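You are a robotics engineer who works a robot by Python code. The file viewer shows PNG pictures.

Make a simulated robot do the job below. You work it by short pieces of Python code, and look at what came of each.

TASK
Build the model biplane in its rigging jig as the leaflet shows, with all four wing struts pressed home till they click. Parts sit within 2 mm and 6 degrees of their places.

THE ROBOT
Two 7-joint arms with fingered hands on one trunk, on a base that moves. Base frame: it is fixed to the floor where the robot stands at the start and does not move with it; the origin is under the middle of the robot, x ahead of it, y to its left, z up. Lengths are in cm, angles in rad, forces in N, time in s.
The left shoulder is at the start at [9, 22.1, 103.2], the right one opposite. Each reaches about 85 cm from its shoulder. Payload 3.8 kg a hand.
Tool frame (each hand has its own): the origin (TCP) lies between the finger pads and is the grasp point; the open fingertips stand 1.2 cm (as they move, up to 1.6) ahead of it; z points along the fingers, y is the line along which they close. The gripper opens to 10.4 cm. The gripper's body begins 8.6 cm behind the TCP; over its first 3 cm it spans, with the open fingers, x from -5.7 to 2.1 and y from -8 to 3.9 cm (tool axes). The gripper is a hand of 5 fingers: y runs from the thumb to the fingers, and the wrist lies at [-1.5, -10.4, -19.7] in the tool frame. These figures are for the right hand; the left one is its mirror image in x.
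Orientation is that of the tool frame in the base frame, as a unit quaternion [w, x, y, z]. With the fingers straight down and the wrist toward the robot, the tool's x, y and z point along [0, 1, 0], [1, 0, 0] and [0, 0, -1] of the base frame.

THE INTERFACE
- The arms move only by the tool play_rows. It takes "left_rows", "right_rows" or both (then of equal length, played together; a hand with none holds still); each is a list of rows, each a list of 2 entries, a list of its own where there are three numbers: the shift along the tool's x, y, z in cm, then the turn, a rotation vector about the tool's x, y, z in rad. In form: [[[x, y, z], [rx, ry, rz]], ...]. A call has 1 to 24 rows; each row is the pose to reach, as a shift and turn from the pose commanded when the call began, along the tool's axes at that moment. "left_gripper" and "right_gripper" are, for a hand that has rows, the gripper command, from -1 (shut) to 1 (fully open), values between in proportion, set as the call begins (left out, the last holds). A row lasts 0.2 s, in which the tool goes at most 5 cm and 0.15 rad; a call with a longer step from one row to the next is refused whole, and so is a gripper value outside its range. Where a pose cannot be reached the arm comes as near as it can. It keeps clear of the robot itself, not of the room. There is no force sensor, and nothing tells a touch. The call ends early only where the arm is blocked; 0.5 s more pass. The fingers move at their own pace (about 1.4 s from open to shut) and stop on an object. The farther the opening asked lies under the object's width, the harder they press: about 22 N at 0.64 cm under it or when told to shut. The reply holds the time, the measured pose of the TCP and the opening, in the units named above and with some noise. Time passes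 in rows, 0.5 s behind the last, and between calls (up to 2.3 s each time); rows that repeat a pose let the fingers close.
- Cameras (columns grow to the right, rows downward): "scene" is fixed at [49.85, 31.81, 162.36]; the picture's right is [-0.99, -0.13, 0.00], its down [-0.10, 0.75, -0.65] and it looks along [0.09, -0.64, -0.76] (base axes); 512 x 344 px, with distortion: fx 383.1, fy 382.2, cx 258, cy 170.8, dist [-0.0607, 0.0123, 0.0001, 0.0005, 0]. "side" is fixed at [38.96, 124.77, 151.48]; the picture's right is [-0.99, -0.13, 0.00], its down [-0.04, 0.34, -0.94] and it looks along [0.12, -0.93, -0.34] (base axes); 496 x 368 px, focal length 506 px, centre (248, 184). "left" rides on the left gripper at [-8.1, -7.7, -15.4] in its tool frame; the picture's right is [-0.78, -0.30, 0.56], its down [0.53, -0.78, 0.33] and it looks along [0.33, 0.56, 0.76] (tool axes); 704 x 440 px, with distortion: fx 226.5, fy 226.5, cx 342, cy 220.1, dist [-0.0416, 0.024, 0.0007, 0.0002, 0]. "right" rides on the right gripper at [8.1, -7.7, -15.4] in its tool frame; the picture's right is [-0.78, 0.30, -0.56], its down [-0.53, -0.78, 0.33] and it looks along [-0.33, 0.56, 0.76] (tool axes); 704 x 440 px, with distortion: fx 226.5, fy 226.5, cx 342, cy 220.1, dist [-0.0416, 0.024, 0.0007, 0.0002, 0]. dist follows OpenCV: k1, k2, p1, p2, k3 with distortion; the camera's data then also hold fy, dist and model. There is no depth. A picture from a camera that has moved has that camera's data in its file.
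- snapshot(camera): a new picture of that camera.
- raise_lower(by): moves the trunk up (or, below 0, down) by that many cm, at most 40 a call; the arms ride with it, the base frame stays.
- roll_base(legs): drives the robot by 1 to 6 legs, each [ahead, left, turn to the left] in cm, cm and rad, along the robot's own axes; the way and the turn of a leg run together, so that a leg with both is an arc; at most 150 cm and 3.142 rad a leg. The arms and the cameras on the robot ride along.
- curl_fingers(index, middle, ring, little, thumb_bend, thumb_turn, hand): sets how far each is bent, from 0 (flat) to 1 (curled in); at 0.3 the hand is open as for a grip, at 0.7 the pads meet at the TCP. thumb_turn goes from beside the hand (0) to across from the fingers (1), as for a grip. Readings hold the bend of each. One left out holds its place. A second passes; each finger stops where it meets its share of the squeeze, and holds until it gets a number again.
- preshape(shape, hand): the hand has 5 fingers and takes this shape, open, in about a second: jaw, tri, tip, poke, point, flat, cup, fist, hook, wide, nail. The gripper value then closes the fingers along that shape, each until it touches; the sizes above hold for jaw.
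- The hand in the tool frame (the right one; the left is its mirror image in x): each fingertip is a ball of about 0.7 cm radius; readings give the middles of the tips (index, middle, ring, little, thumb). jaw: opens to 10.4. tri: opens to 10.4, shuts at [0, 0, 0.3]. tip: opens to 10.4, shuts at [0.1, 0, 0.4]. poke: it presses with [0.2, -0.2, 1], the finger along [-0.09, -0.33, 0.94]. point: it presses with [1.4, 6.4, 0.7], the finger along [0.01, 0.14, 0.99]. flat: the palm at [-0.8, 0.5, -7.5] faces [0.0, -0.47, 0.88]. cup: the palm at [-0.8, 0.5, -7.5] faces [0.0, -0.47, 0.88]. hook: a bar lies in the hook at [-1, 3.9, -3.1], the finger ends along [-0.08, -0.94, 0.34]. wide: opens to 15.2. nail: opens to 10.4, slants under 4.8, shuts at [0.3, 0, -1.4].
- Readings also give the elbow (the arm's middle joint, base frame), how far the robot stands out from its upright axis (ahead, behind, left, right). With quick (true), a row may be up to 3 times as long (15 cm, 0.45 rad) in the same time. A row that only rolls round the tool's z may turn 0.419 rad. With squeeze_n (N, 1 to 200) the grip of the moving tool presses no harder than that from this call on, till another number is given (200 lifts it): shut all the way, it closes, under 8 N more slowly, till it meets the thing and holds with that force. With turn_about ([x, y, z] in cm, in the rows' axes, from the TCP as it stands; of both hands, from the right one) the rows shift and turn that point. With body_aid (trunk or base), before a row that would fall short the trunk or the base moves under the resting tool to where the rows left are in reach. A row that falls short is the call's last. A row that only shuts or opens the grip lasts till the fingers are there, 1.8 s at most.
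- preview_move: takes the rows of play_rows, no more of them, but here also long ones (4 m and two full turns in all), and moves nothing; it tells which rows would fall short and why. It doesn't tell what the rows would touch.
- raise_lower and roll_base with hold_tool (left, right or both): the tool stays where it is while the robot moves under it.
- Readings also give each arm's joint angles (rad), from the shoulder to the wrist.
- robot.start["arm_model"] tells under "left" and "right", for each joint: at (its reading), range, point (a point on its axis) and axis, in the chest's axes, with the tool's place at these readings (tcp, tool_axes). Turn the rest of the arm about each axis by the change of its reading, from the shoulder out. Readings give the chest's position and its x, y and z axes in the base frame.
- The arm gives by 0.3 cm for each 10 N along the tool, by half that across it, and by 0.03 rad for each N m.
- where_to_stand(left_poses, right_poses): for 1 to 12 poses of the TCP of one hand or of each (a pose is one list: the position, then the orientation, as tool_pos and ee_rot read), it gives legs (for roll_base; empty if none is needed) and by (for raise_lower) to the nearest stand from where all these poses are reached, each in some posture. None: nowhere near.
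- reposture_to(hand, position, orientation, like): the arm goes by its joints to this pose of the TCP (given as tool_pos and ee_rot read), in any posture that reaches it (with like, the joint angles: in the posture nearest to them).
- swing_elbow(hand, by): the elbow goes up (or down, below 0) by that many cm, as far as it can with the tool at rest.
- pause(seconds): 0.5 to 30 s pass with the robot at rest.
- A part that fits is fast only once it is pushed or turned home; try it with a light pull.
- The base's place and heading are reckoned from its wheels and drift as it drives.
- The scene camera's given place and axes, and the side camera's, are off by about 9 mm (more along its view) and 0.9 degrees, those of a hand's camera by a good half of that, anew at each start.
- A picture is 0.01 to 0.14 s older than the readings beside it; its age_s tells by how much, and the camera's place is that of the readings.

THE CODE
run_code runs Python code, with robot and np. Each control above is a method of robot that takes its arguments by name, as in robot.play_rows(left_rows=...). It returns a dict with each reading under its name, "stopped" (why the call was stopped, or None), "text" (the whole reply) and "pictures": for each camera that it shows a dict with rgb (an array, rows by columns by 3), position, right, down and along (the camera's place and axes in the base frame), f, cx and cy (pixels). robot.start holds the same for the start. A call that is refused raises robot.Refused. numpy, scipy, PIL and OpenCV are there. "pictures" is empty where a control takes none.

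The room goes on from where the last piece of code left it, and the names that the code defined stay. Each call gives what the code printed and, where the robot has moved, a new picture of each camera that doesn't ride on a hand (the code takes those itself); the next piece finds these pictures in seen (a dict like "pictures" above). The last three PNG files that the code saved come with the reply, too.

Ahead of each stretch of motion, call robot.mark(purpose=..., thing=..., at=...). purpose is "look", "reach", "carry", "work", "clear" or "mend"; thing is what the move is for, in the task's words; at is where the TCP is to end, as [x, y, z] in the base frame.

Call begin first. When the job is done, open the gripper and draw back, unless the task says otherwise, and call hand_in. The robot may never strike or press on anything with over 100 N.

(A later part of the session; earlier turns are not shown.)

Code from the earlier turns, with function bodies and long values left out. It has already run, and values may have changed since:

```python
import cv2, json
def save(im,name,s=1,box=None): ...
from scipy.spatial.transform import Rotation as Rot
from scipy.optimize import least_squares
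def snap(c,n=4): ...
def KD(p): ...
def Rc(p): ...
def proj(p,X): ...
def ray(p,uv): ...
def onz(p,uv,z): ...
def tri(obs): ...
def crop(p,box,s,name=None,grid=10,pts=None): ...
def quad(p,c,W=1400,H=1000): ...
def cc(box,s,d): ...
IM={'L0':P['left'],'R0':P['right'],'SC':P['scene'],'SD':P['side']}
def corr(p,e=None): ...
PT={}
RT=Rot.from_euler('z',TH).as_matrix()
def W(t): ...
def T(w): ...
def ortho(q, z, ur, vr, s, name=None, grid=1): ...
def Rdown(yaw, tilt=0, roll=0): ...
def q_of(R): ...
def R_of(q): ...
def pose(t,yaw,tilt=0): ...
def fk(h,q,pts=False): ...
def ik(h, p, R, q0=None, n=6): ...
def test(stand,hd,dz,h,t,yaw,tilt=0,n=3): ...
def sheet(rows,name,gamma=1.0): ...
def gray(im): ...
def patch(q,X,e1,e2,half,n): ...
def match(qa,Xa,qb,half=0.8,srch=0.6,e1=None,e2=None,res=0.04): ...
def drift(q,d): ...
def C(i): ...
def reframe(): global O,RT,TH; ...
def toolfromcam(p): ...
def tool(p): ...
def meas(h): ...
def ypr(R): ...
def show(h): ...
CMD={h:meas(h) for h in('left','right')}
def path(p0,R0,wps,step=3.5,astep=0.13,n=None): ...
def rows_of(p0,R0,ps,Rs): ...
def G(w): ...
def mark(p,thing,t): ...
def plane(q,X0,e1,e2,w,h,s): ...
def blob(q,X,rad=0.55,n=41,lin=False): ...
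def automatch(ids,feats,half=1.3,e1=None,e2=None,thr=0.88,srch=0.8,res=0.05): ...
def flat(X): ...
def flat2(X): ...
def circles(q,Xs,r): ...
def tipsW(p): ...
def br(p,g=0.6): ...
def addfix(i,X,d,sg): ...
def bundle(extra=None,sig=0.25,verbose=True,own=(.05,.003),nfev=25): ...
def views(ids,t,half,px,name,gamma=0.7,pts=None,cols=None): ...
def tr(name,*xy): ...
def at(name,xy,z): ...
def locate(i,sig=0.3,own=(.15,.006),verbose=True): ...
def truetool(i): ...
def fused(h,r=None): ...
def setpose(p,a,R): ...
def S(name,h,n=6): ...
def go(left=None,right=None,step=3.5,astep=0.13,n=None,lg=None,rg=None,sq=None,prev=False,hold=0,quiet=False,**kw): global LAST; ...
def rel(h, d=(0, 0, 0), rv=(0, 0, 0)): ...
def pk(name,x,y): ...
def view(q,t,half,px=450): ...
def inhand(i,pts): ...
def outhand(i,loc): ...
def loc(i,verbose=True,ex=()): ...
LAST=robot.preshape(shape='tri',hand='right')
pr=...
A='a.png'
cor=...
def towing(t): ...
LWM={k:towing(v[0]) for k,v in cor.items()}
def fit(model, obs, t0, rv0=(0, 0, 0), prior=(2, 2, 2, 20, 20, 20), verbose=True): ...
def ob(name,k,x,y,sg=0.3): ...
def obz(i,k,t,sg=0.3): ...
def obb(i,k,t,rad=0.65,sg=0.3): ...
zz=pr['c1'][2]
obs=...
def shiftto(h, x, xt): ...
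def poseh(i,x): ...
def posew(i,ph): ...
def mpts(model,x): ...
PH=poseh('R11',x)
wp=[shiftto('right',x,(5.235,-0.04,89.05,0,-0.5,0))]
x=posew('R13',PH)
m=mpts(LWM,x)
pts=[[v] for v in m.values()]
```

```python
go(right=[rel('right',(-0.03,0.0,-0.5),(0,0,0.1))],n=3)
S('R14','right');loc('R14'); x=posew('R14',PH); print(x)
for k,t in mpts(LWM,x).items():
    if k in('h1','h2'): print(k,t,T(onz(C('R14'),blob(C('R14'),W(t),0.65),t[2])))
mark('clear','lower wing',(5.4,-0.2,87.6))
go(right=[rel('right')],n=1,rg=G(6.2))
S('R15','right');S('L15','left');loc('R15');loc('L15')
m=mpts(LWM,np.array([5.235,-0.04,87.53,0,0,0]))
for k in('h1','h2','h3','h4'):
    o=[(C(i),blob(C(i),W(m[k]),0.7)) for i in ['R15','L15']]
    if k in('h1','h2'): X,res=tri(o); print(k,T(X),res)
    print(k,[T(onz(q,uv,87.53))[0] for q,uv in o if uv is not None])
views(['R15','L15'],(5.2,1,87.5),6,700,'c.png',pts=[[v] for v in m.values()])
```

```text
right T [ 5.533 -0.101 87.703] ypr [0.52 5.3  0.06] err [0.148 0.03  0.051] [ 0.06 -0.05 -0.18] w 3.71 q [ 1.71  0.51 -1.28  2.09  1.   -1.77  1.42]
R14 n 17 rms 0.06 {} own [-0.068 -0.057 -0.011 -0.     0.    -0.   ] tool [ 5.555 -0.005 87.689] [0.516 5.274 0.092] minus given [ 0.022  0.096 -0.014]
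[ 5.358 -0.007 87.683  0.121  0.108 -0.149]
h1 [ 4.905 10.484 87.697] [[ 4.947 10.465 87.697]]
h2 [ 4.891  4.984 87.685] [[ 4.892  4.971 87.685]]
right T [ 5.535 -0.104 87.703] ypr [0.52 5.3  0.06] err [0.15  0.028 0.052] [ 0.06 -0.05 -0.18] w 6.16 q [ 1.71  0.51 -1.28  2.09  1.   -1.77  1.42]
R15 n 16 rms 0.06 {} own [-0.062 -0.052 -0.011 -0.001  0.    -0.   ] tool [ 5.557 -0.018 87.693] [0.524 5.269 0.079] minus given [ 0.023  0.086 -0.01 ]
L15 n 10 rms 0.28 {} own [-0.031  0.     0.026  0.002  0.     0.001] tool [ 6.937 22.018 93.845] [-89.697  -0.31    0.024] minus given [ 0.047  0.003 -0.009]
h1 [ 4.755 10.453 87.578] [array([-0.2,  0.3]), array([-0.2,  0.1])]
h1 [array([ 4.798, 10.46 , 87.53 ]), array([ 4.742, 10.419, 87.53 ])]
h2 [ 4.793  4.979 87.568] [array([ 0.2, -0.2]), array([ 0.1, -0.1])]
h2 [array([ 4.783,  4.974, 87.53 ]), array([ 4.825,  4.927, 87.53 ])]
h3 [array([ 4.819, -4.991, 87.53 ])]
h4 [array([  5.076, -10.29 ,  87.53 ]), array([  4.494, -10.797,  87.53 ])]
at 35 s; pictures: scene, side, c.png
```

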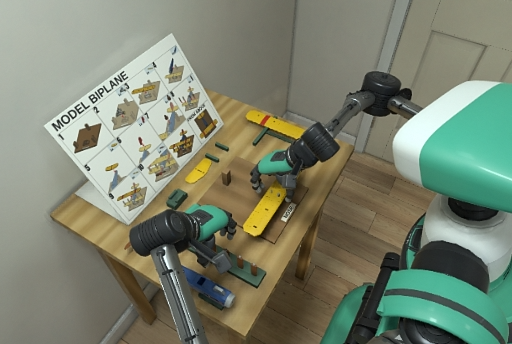

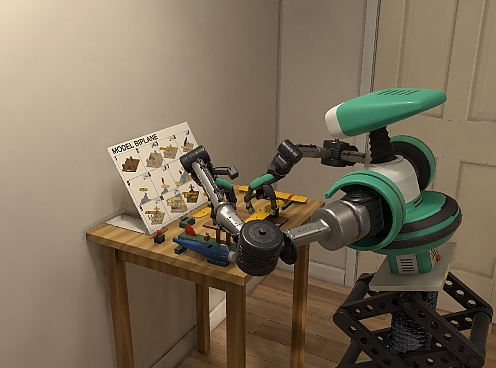

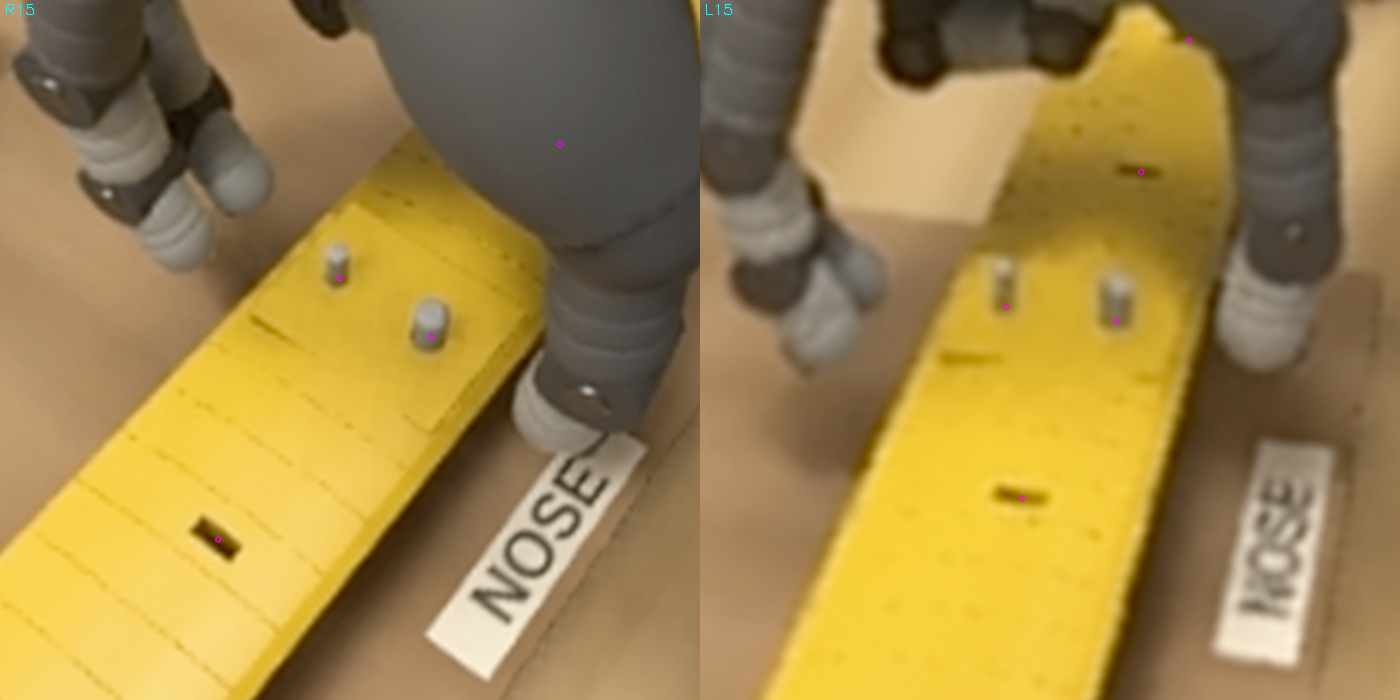

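```python
views(['L15','L0','SC12','SD','R11','R2'],(4.5,26.5,85),5.5,500,'a.png',cols=3)
views(['L15','L0','SC12','L3','R0','L2'],(19.5,26.5,85.5),3.5,500,'b.png',cols=3)
le1=PT['lTR']-PT['lTL']; le1/=np.linalg.norm(le1); le2=PT['lBL']-PT['lTL']; le2-=le1*(le1@le2); le2/=np.linalg.norm(le2)
X0=PT['lTL']+le1*31+le2*21
sheet([[plane(C(i),X0,le1,le2,10.5,9,70) for i in['L2','L3']]],'c.png',0.7)
```

```text
at 35 s; pictures: a.png, b.png, c.png
```

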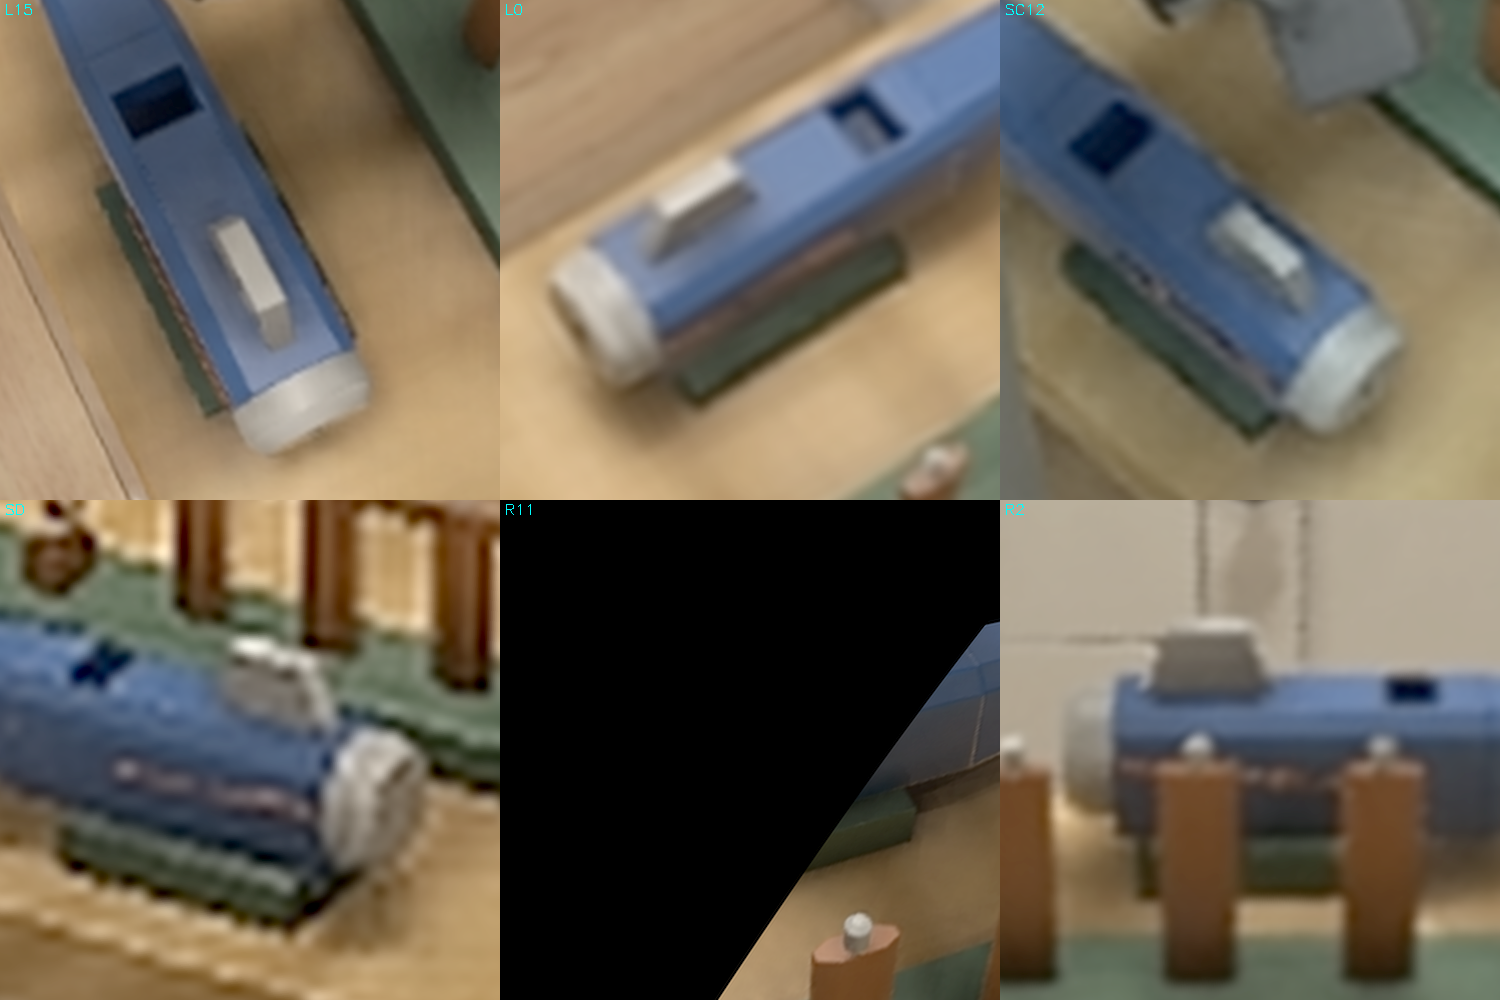

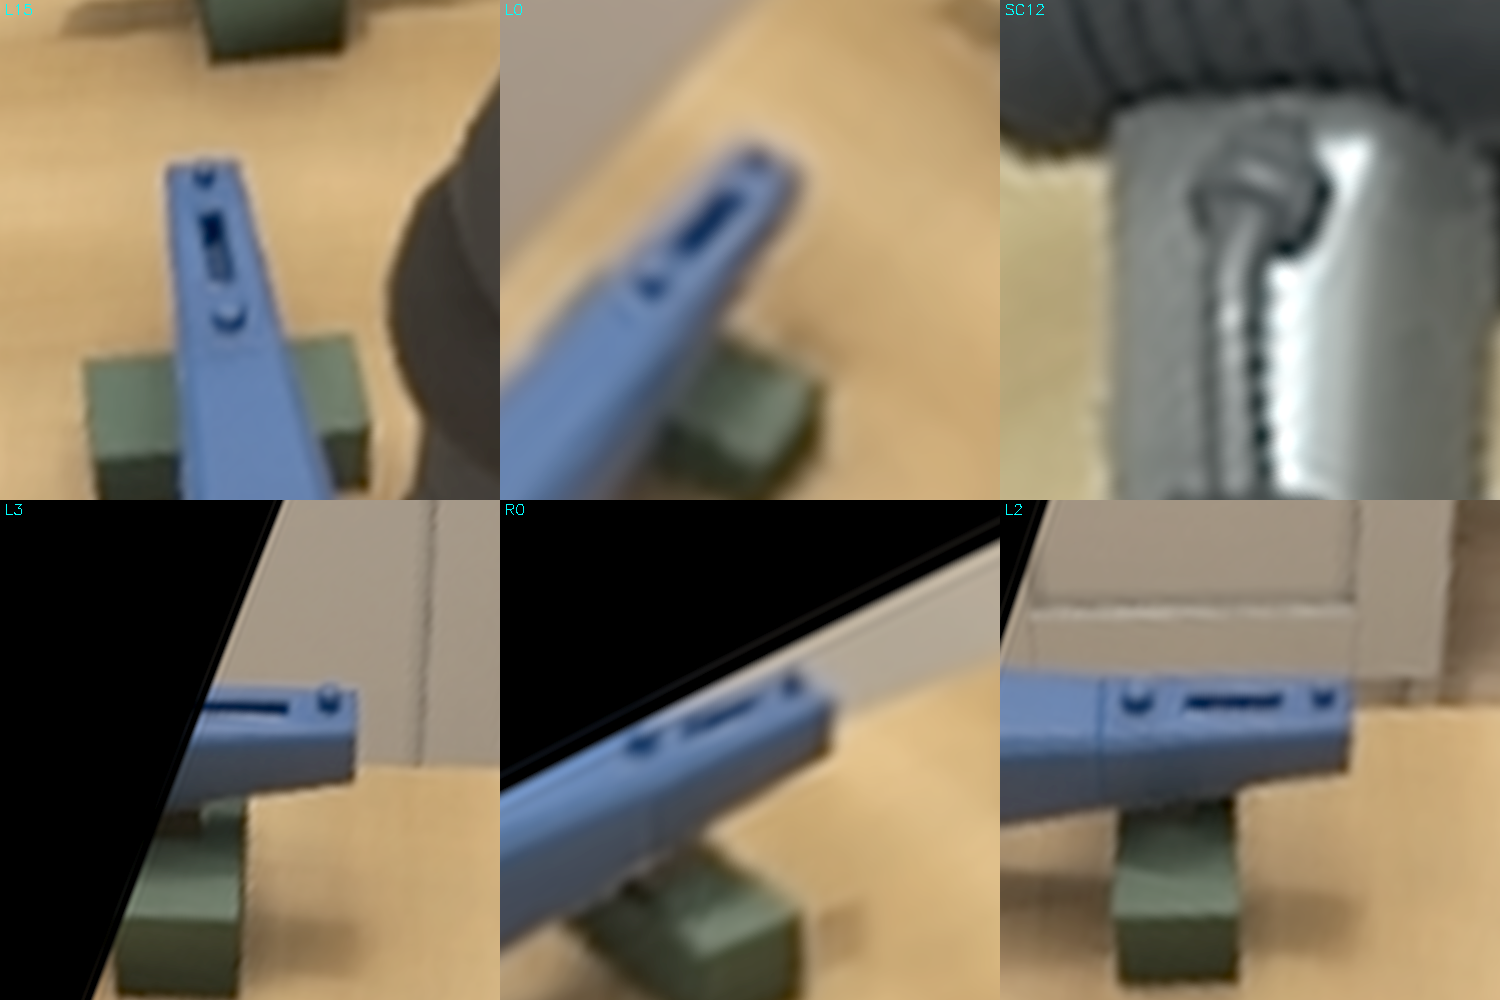

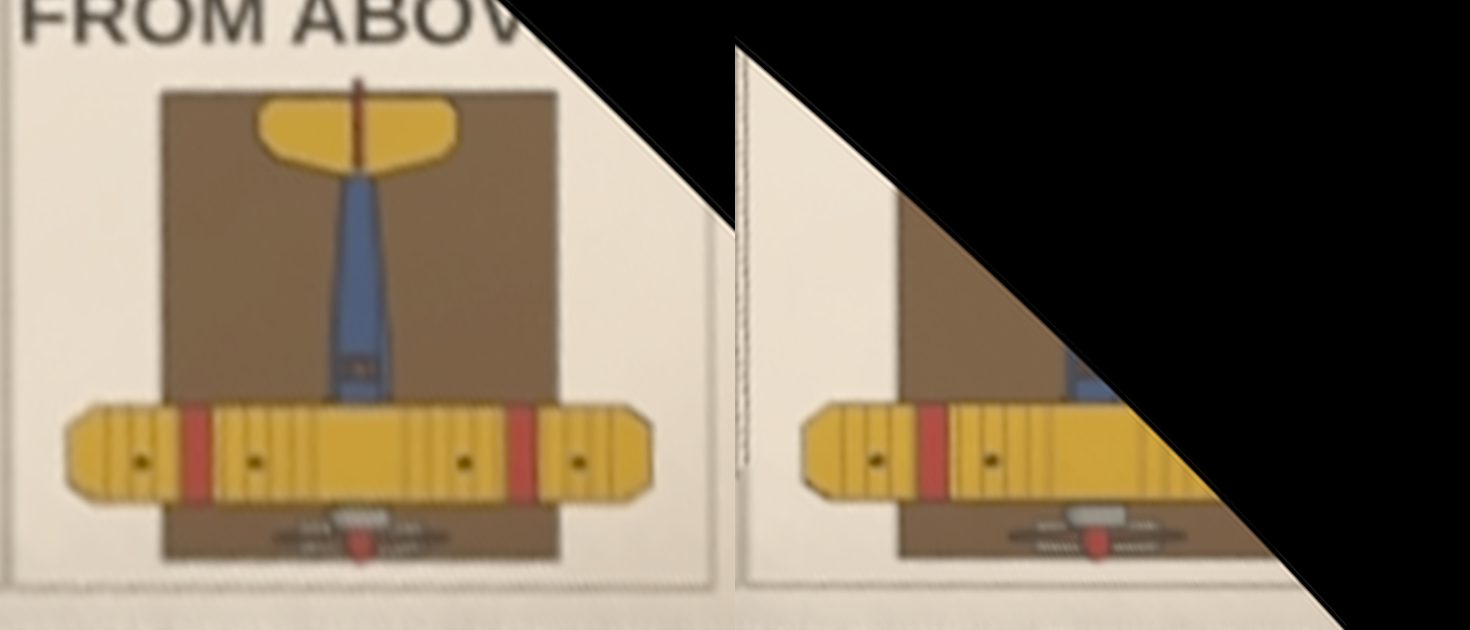

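```python
A='a.png';B='b.png'
FU=dict(kRL=tr(A,(110,96),(865,88),(1070,149)),kRR=tr(A,(181,64),(908,131),(1119,101)),kFR=tr(A,(202,104),(871,152),(1157,129)),kFL=tr(A,(132,138),(828,110),(1108,180)),
pRL=tr(A,(215,227),(725,156)),pRR=tr(A,(242,216),(745,176)),pFR=tr(A,(286,302),(672,220)),pFL=tr(A,(259,314),(652,200)),
tf=tr(B,(229,318),(651,287),(642,744),(1137,703)),tb=tr(B,(204,178),(756,158),(329,703),(792,684),(1323,698)),ts=tr(B,(216,247),(708,224),(719,717),(1233,702)),
eR=tr(B,(240,160),(356,728),(1352,725),(836,706)),eRb=tr(B,(355,781),(1350,771),(833,750)),
bTL=tr(A,(245,400),(600,248)),bTR=tr(A,(338,360),(645,298)))
for k,v in FU.items(): print(k,v)
a=ortho(C('L15'),86.2,(-1,24),(22.5,30.5),45);b=ortho(C('L15'),84.8,(-1,24),(22.5,30.5),45);c=ortho(C('SC'),84.8,(-1,24),(22.5,30.5),45)
sheet([[a,b,c]],'a.png',0.7)
def side(q,v,ur,zr,s):
    o=plane(q,W((ur[0],v,zr[1])),RT[:,0],np.array([0,0,-1.]),ur[1]-ur[0],zr[1]-zr[0],s)
    for u in range(int(np.ceil(ur[0])),int(ur[1])+1):
        cv2.putText(o,str(u),(int((u-ur[0])*s)-6,12),0,0.4,(0,255,255),1)
        for z in range(int(np.ceil(zr[0])),int(zr[1])+1): cv2.circle(o,(int((u-ur[0])*s),int((zr[1]-z)*s)),1,(0,255,255),-1)
    for z in range(int(np.ceil(zr[0])),int(zr[1])+1): cv2.putText(o,str(z),(0,int((zr[1]-z)*s)+4),0,0.4,(0,255,255),1)
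    return o
sheet([[side(C('R2'),25.2,(-1,24),(81.5,89),55)],[side(C('R11'),25.2,(-1,24),(81.5,89),55)],[side(C('SD'),28.2,(-1,24),(81.5,89),55)]],'b.png',0.7)
```

```text
kRL (array([ 8.657, 27.813, 86.195]), np.float64(0.2))
kRR (array([ 8.605, 26.226, 86.382]), np.float64(1.2))
kFR (array([ 7.514, 26.211, 86.522]), np.float64(0.8))
kFL (array([ 7.553, 27.794, 86.255]), np.float64(0.1))
pRL (array([ 4.459, 27.263, 87.956]), np.float64(0.6))
pRR (array([ 4.501, 26.674, 87.845]), np.float64(0.0))
pFR (array([ 2.616, 26.686, 87.862]), np.float64(0.4))
pFL (array([ 2.577, 27.273, 87.953]), np.float64(0.2))
tf (array([17.937, 27.017, 85.927]), np.float64(0.5))
tb (array([20.577, 27.044, 85.967]), np.float64(0.4))
ts (array([19.284, 27.019, 85.9  ]), np.float64(0.4))
eR (array([20.934, 26.469, 85.862]), np.float64(0.9))
eRb (array([20.956, 26.529, 84.983]), np.float64(0.5))
bTL (array([ 1.58 , 28.101, 85.762]), np.float64(0.9))
bTR (array([ 1.395, 26.117, 86.611]), np.float64(1.3))
at 35 s; pictures: a.png, b.png
```

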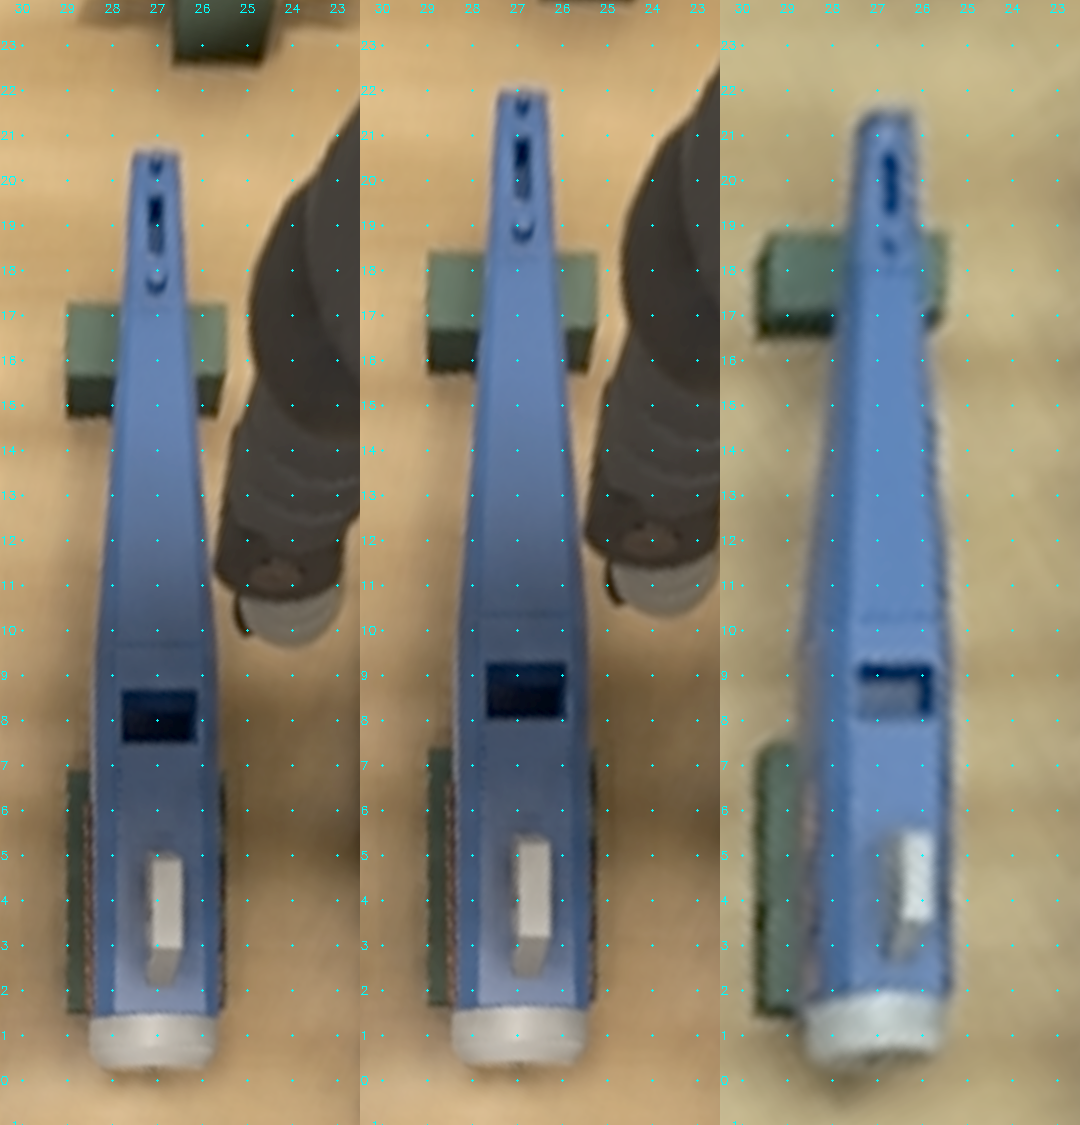

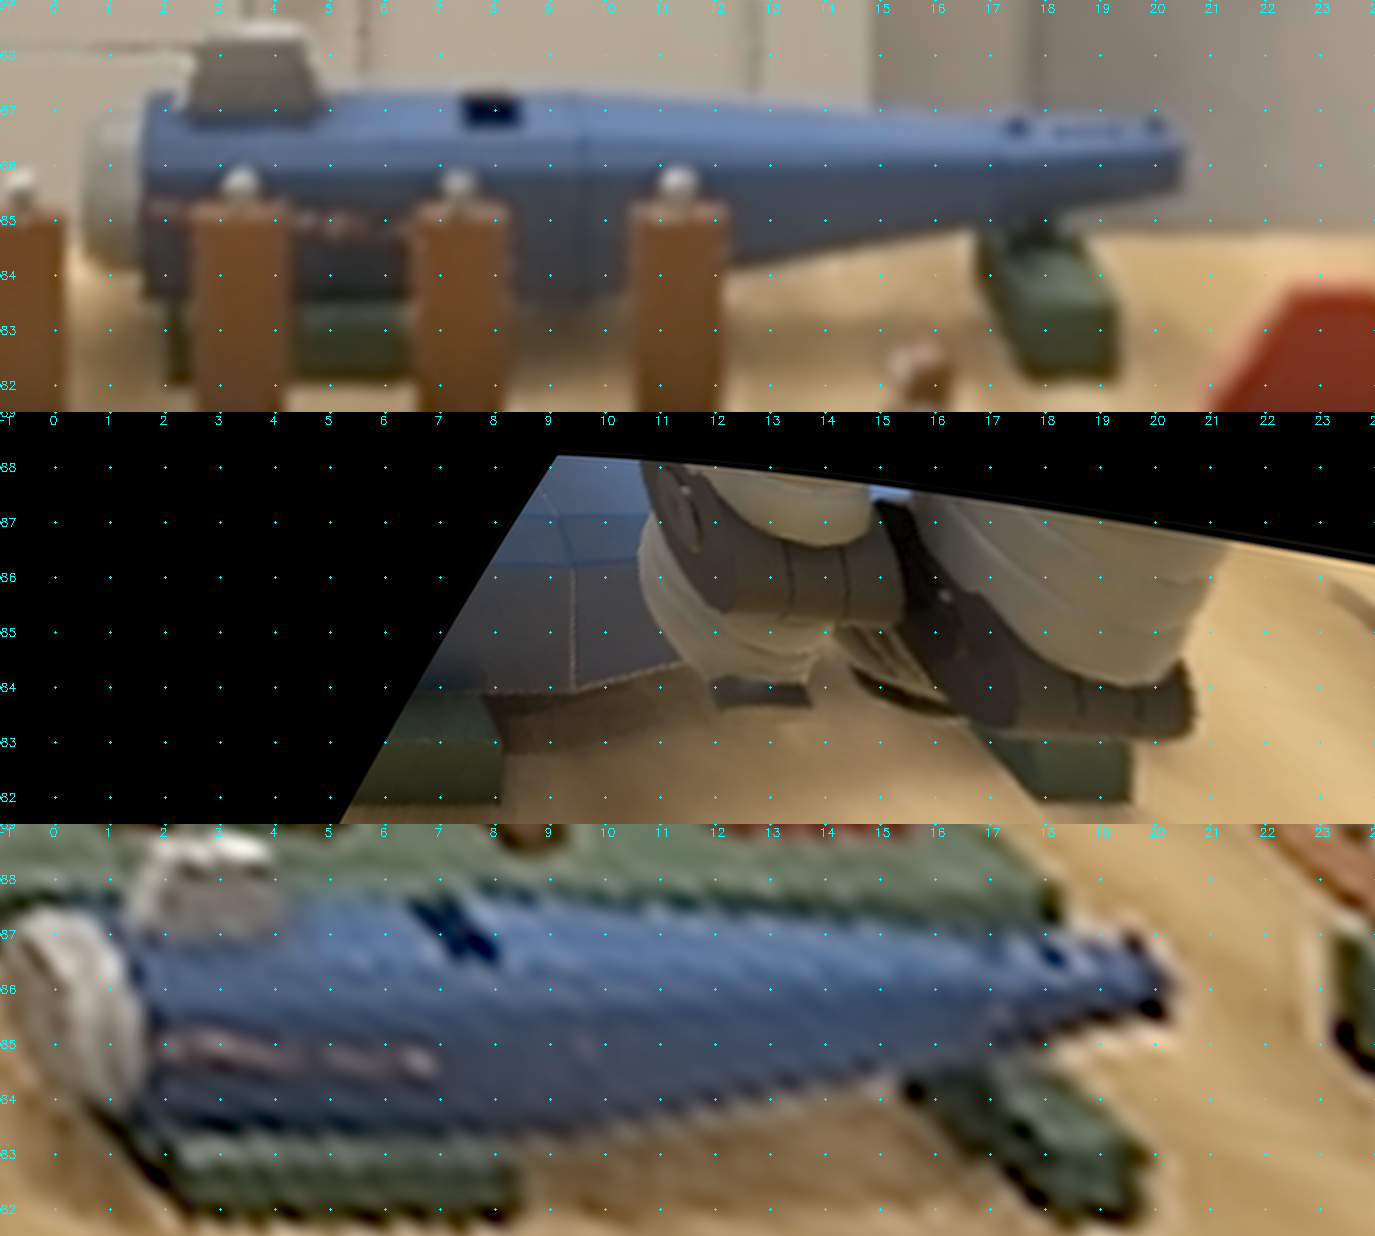

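```python
mark('reach','fuselage',(8,27,85.35))
CMD['left']=truetool('L15')
Lw=[((7.6,25.5,92.5),Rdown(-90)),((8,27,89.5),Rdown(-90)),((8,27,85.35),Rdown(-90))]
Rw=[((5.6,-0.2,91),Rdown(0,0)),((10,-6,93),Rdown(35)),((19,-14,90),Rdown(90))]
if go(left=Lw,right=Rw,prev=True):
    go(left=Lw,right=Rw,lg=G(4.6))
    S('L16','left');S('R16','right');loc('L16');loc('R16')
    save(br(IM['L16'],0.8),'l.png',2);save(br(IM['R16'],0.8),'r.png',2)
```

```text
16 every row is in reach
left T [ 8.076 26.968 85.314] ypr [-90.37   0.24   0.12] err [ 0.076 -0.032 -0.036] [ 0.24 -0.12 -0.37] w 4.54 q [ 1.46  1.22 -1.04  1.72  2.03 -1.45 -1.1 ]
right T [ 18.949 -13.964  90.07 ] ypr [89.94 -0.28 -0.01] err [-0.051  0.036  0.07 ] [ 0.28 -0.01 -0.06] w 6.16 q [ 1.65  0.62 -1.01  1.23  1.81 -1.57 -0.98]
L16 n 17 rms 0.06 {} own [ 0.009  0.066 -0.04   0.001  0.001  0.   ] tool [ 8.123 27.058 85.328] [-90.295   0.256   0.198] minus given [0.047 0.09  0.014]
R16 n 16 rms 0.14 {} own [-0.01   0.017  0.033 -0.     0.001 -0.   ] tool [ 18.944 -13.96   90.025] [89.963 -0.273  0.041] minus given [-0.005  0.004 -0.045]
at 39 s; pictures: scene, side, l.png, r.png
```

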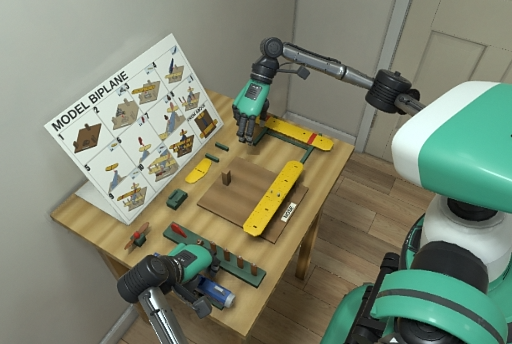

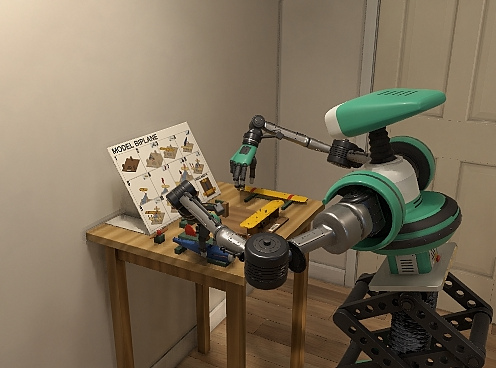

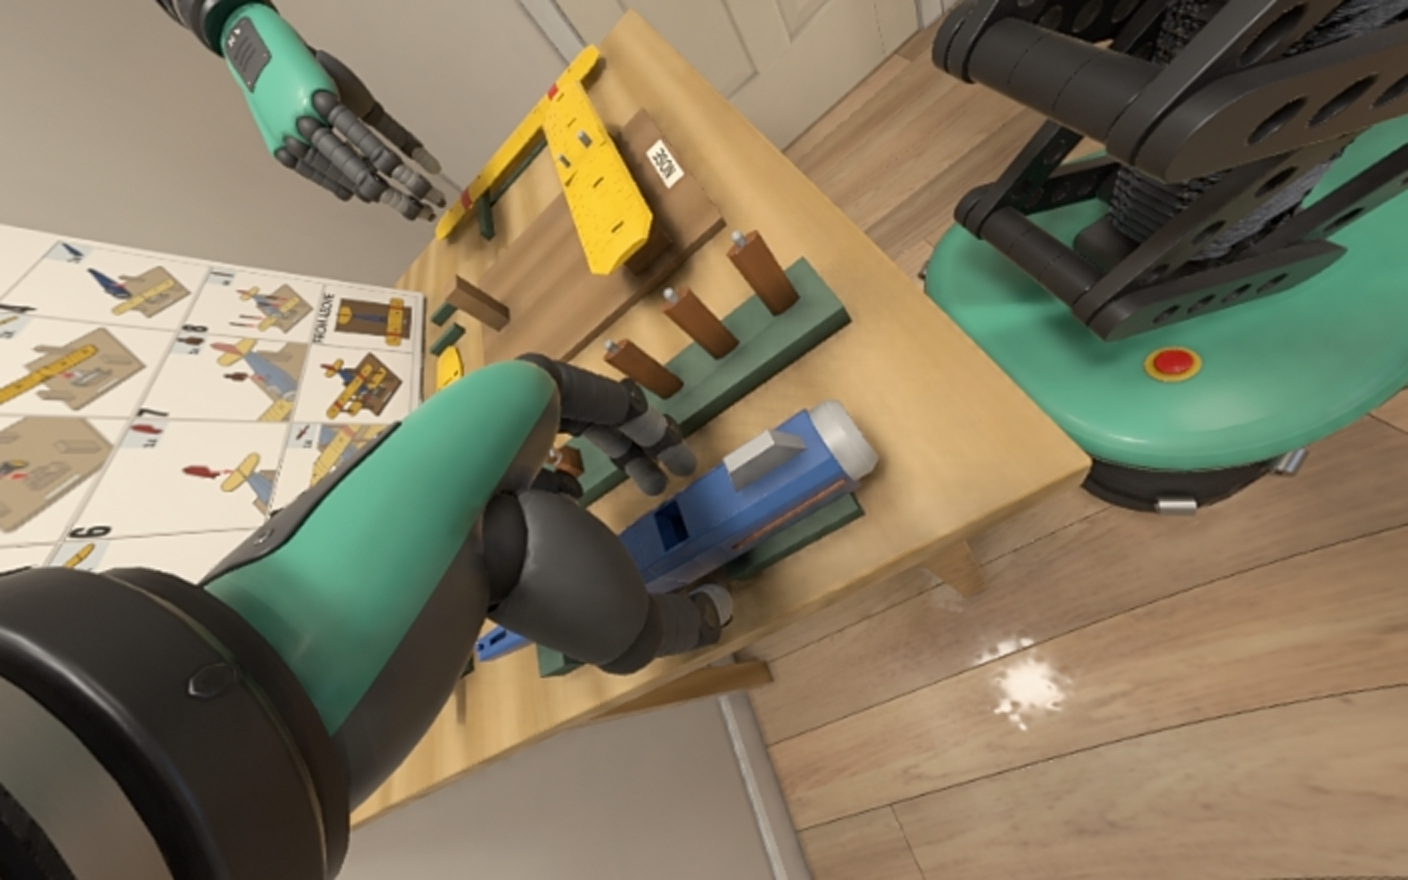

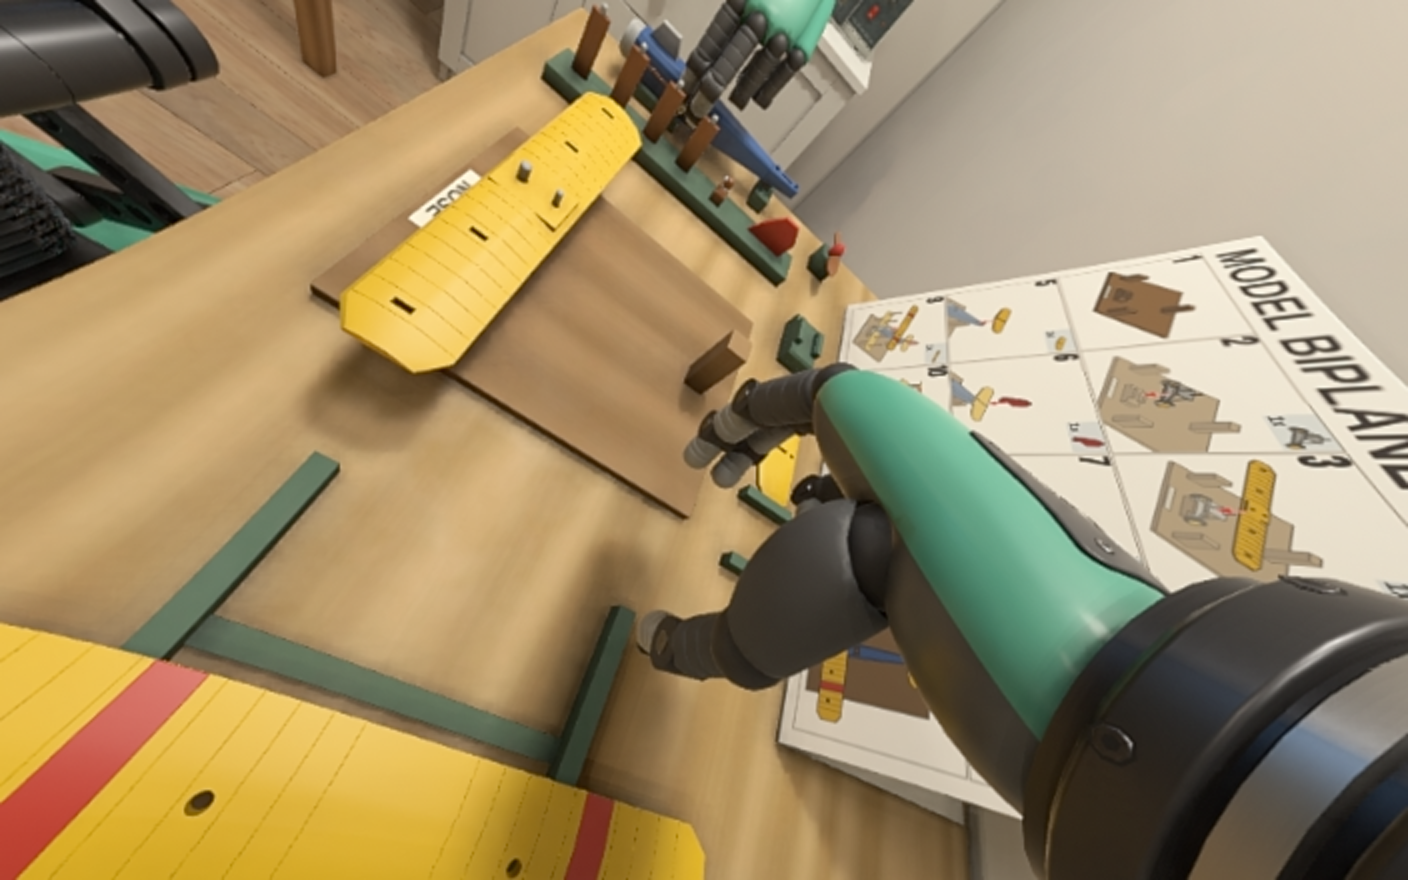

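```python
views(['L16','L15','R16','L0','SC','R2'],(5,27,86.3),4.8,500,'a.png',cols=3)
views(['R16','R15','L16'],(5.2,0,87.9),2,480,'b.png')
views(['R16','L16','L3','R12'],(19.8,0,86),4,370,'c.png')
```

```text
at 39 s; pictures: a.png, b.png, c.png
```

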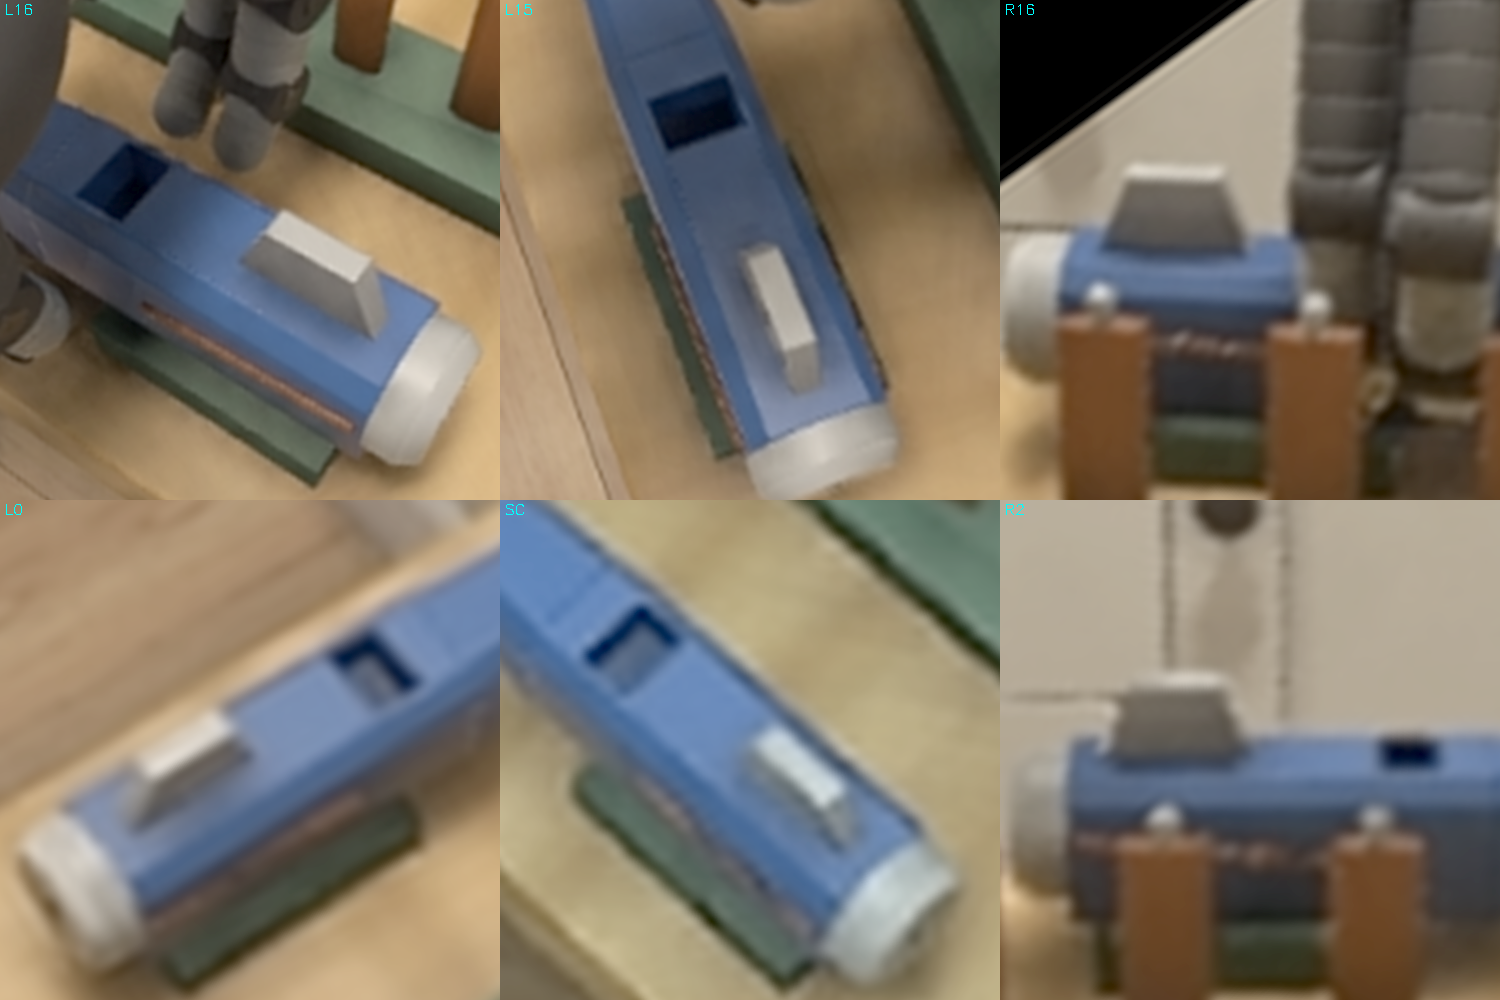

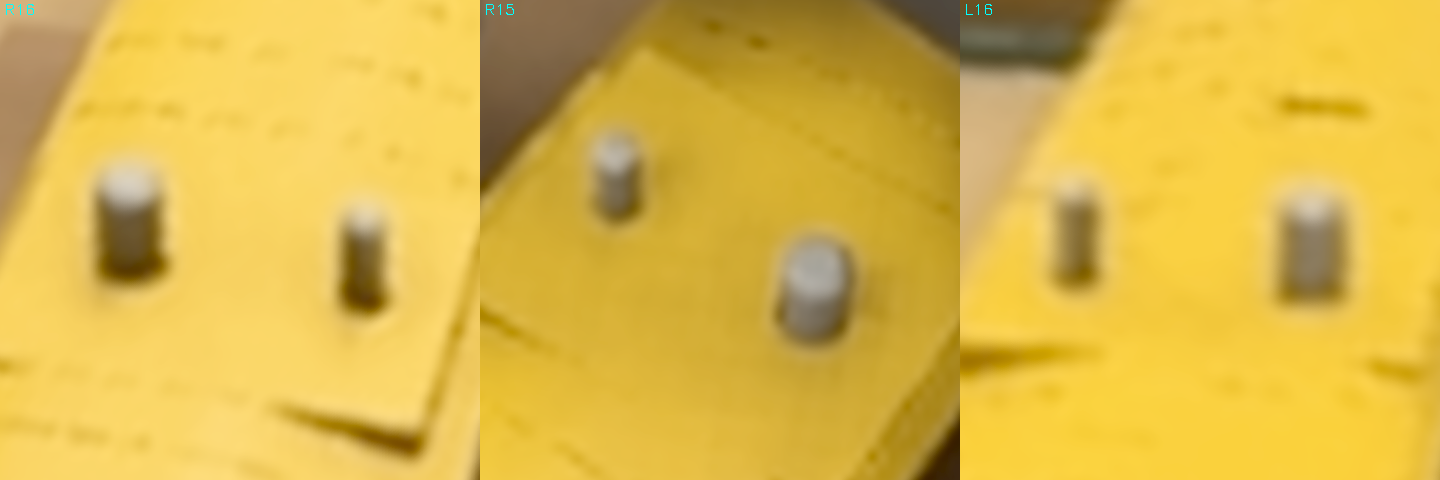

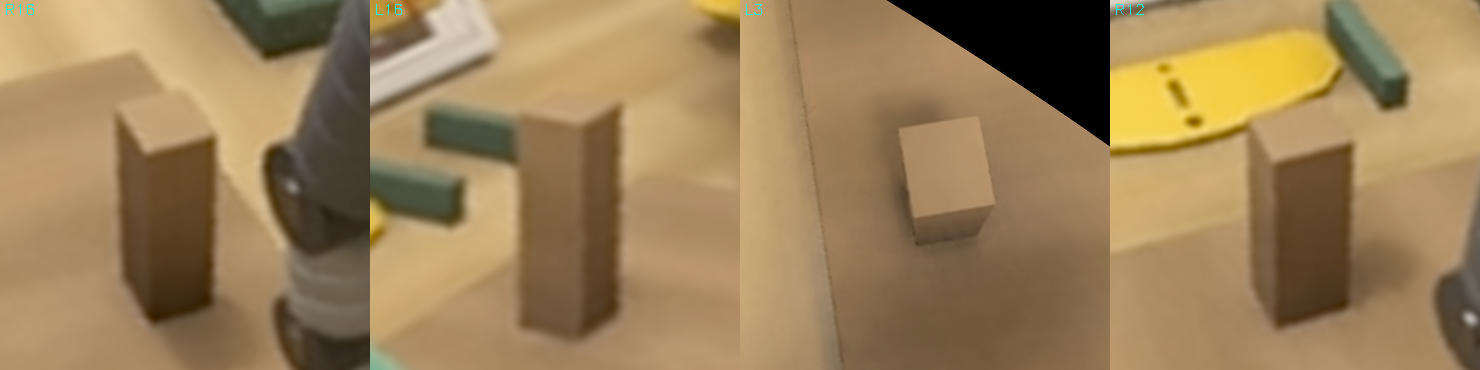

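```python
A='a.png'
F2=dict(kRL=tr(A,(76,195),(648,103),(371,629),(583,656)),kRR=tr(A,(126,141),(728,73),(424,682),(640,603),(1439,767)),kFR=tr(A,(168,170),(748,119),(378,708),(684,639),(1382,767)),kFL=tr(A,(121,222),(669,153),(328,656),(627,697)),
pRL=tr(A,(265,232),(749,253),(217,710)),pRR=tr(A,(284,210),(776,243),(1225,180),(235,732)),pFR=tr(A,(371,259),(816,342),(1127,176),(153,785)),pFL=tr(A,(354,284),(786,352),(131,762)),
qFL=tr(A,(373,338),(793,394)),qRR=tr(A,(1248,254),(1250,765),(252,757)),qFR=tr(A,(1104,249),(388,318),(823,385),(1112,764)),bR=tr(A,(439,302),(868,404)),bL=tr(A,(384,390),(767,441)))
for k,v in F2.items(): print(k,v)
print('pins',tr(B,(129,183),(817,268),(1312,205)),tr(B,(364,219),(618,153),(1076,195)))
print('post',tr('c.png',(115,106),(585,124),(1247,120)),tr('c.png',(147,156),(624,103),(1273,164)),tr('c.png',(216,135),(1354,141)))
m=mpts(LWM,np.array([5.235,-0.04,87.53,0,0,0]))
for k in('h1','h2','h3','h4'):
    o=[(C(i),blob(C(i),W(m[k]),0.7)) for i in ['R16','L16']+(['R15'] if k in('h1','h2') else [])]
    X,res=tri(o); print(k,T(X),res)
go(left=[rel('left',(0,-0.05,0),(0,0,0.2))],n=1,hold=4,lg=-1,sq=14)
print(LAST['left_fingertips'])
S('L17','left');loc('L17')
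views(['L17'],(9,27,86),10,900,'a.png',pts=[[v[0]] for v in F2.values()]+[[FU[k][0]] for k in('tb','ts')])
```

```text
kRL (array([ 8.636, 27.844, 86.27 ]), np.float64(0.6))
kRR (array([ 8.644, 26.204, 86.295]), np.float64(1.3))
kFR (array([ 7.531, 26.218, 86.287]), np.float64(1.5))
kFL (array([ 7.49 , 27.833, 86.254]), np.float64(0.8))
pRL (array([ 4.489, 27.277, 87.813]), np.float64(1.0))
pRR (array([ 4.503, 26.721, 87.794]), np.float64(0.8))
pFR (array([ 2.636, 26.721, 87.78 ]), np.float64(0.7))
pFL (array([ 2.606, 27.31 , 87.787]), np.float64(0.9))
qFL (array([ 2.131, 27.237, 86.165]), np.float64(0.0))
qRR (array([ 4.986, 26.917, 86.141]), np.float64(0.7))
qFR (array([ 2.188, 26.705, 86.207]), np.float64(1.4))
bR (array([ 1.445, 26.036, 86.399]), np.float64(0.2))
bL (array([ 1.477, 28.007, 86.154]), np.float64(0.2))
pins (array([ 4.254,  0.013, 88.291]), np.float64(0.3)) (array([ 6.243,  0.004, 88.285]), np.float64(0.4))
post (array([18.79 ,  1.052, 88.096]), np.float64(5.8)) (array([18.661,  0.124, 87.635]), np.float64(4.9)) (array([19.721, -1.031, 87.569]), np.float64(4.3))
h1 [ 4.778 10.469 87.472] [array([0.2, 0.2]), array([-0.1, -0.1]), array([-0.4,  0.4])]
h2 [ 4.777  4.971 87.469] [array([0. , 0.1]), array([-0.2, -0. ]), array([-0.3,  0.2])]
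h3 [ 4.808 -5.012 87.471] [array([0.4, 0.3]), array([ 0.1, -0.2])]
h4 [  4.779 -10.511  87.466] [array([-0., -0.]), array([-0.,  0.])]
left T [ 8.055 26.914 85.316] ypr [-90.35   0.22   0.11] err [ 0.055 -0.036 -0.034] [ 0.22 -0.11 -0.55] w 2.34 q [ 1.46  1.22 -1.04  1.72  2.03 -1.45 -1.1 ]
[[-0.84, 1.86, 0.47], [0.83, 1.95, 0.39], [2.41, -0.74, -6.43], [3.57, -0.66, -6.93], [0.03, -1.9, 0.26]]
L17 n 17 rms 0.06 {} own [ 0.01   0.065 -0.051  0.002  0.002 -0.   ] tool [ 8.102 27.012 85.34 ] [-90.287   0.253   0.22 ] minus given [0.047 0.098 0.024]
at 41 s; pictures: scene, side, a.png
```

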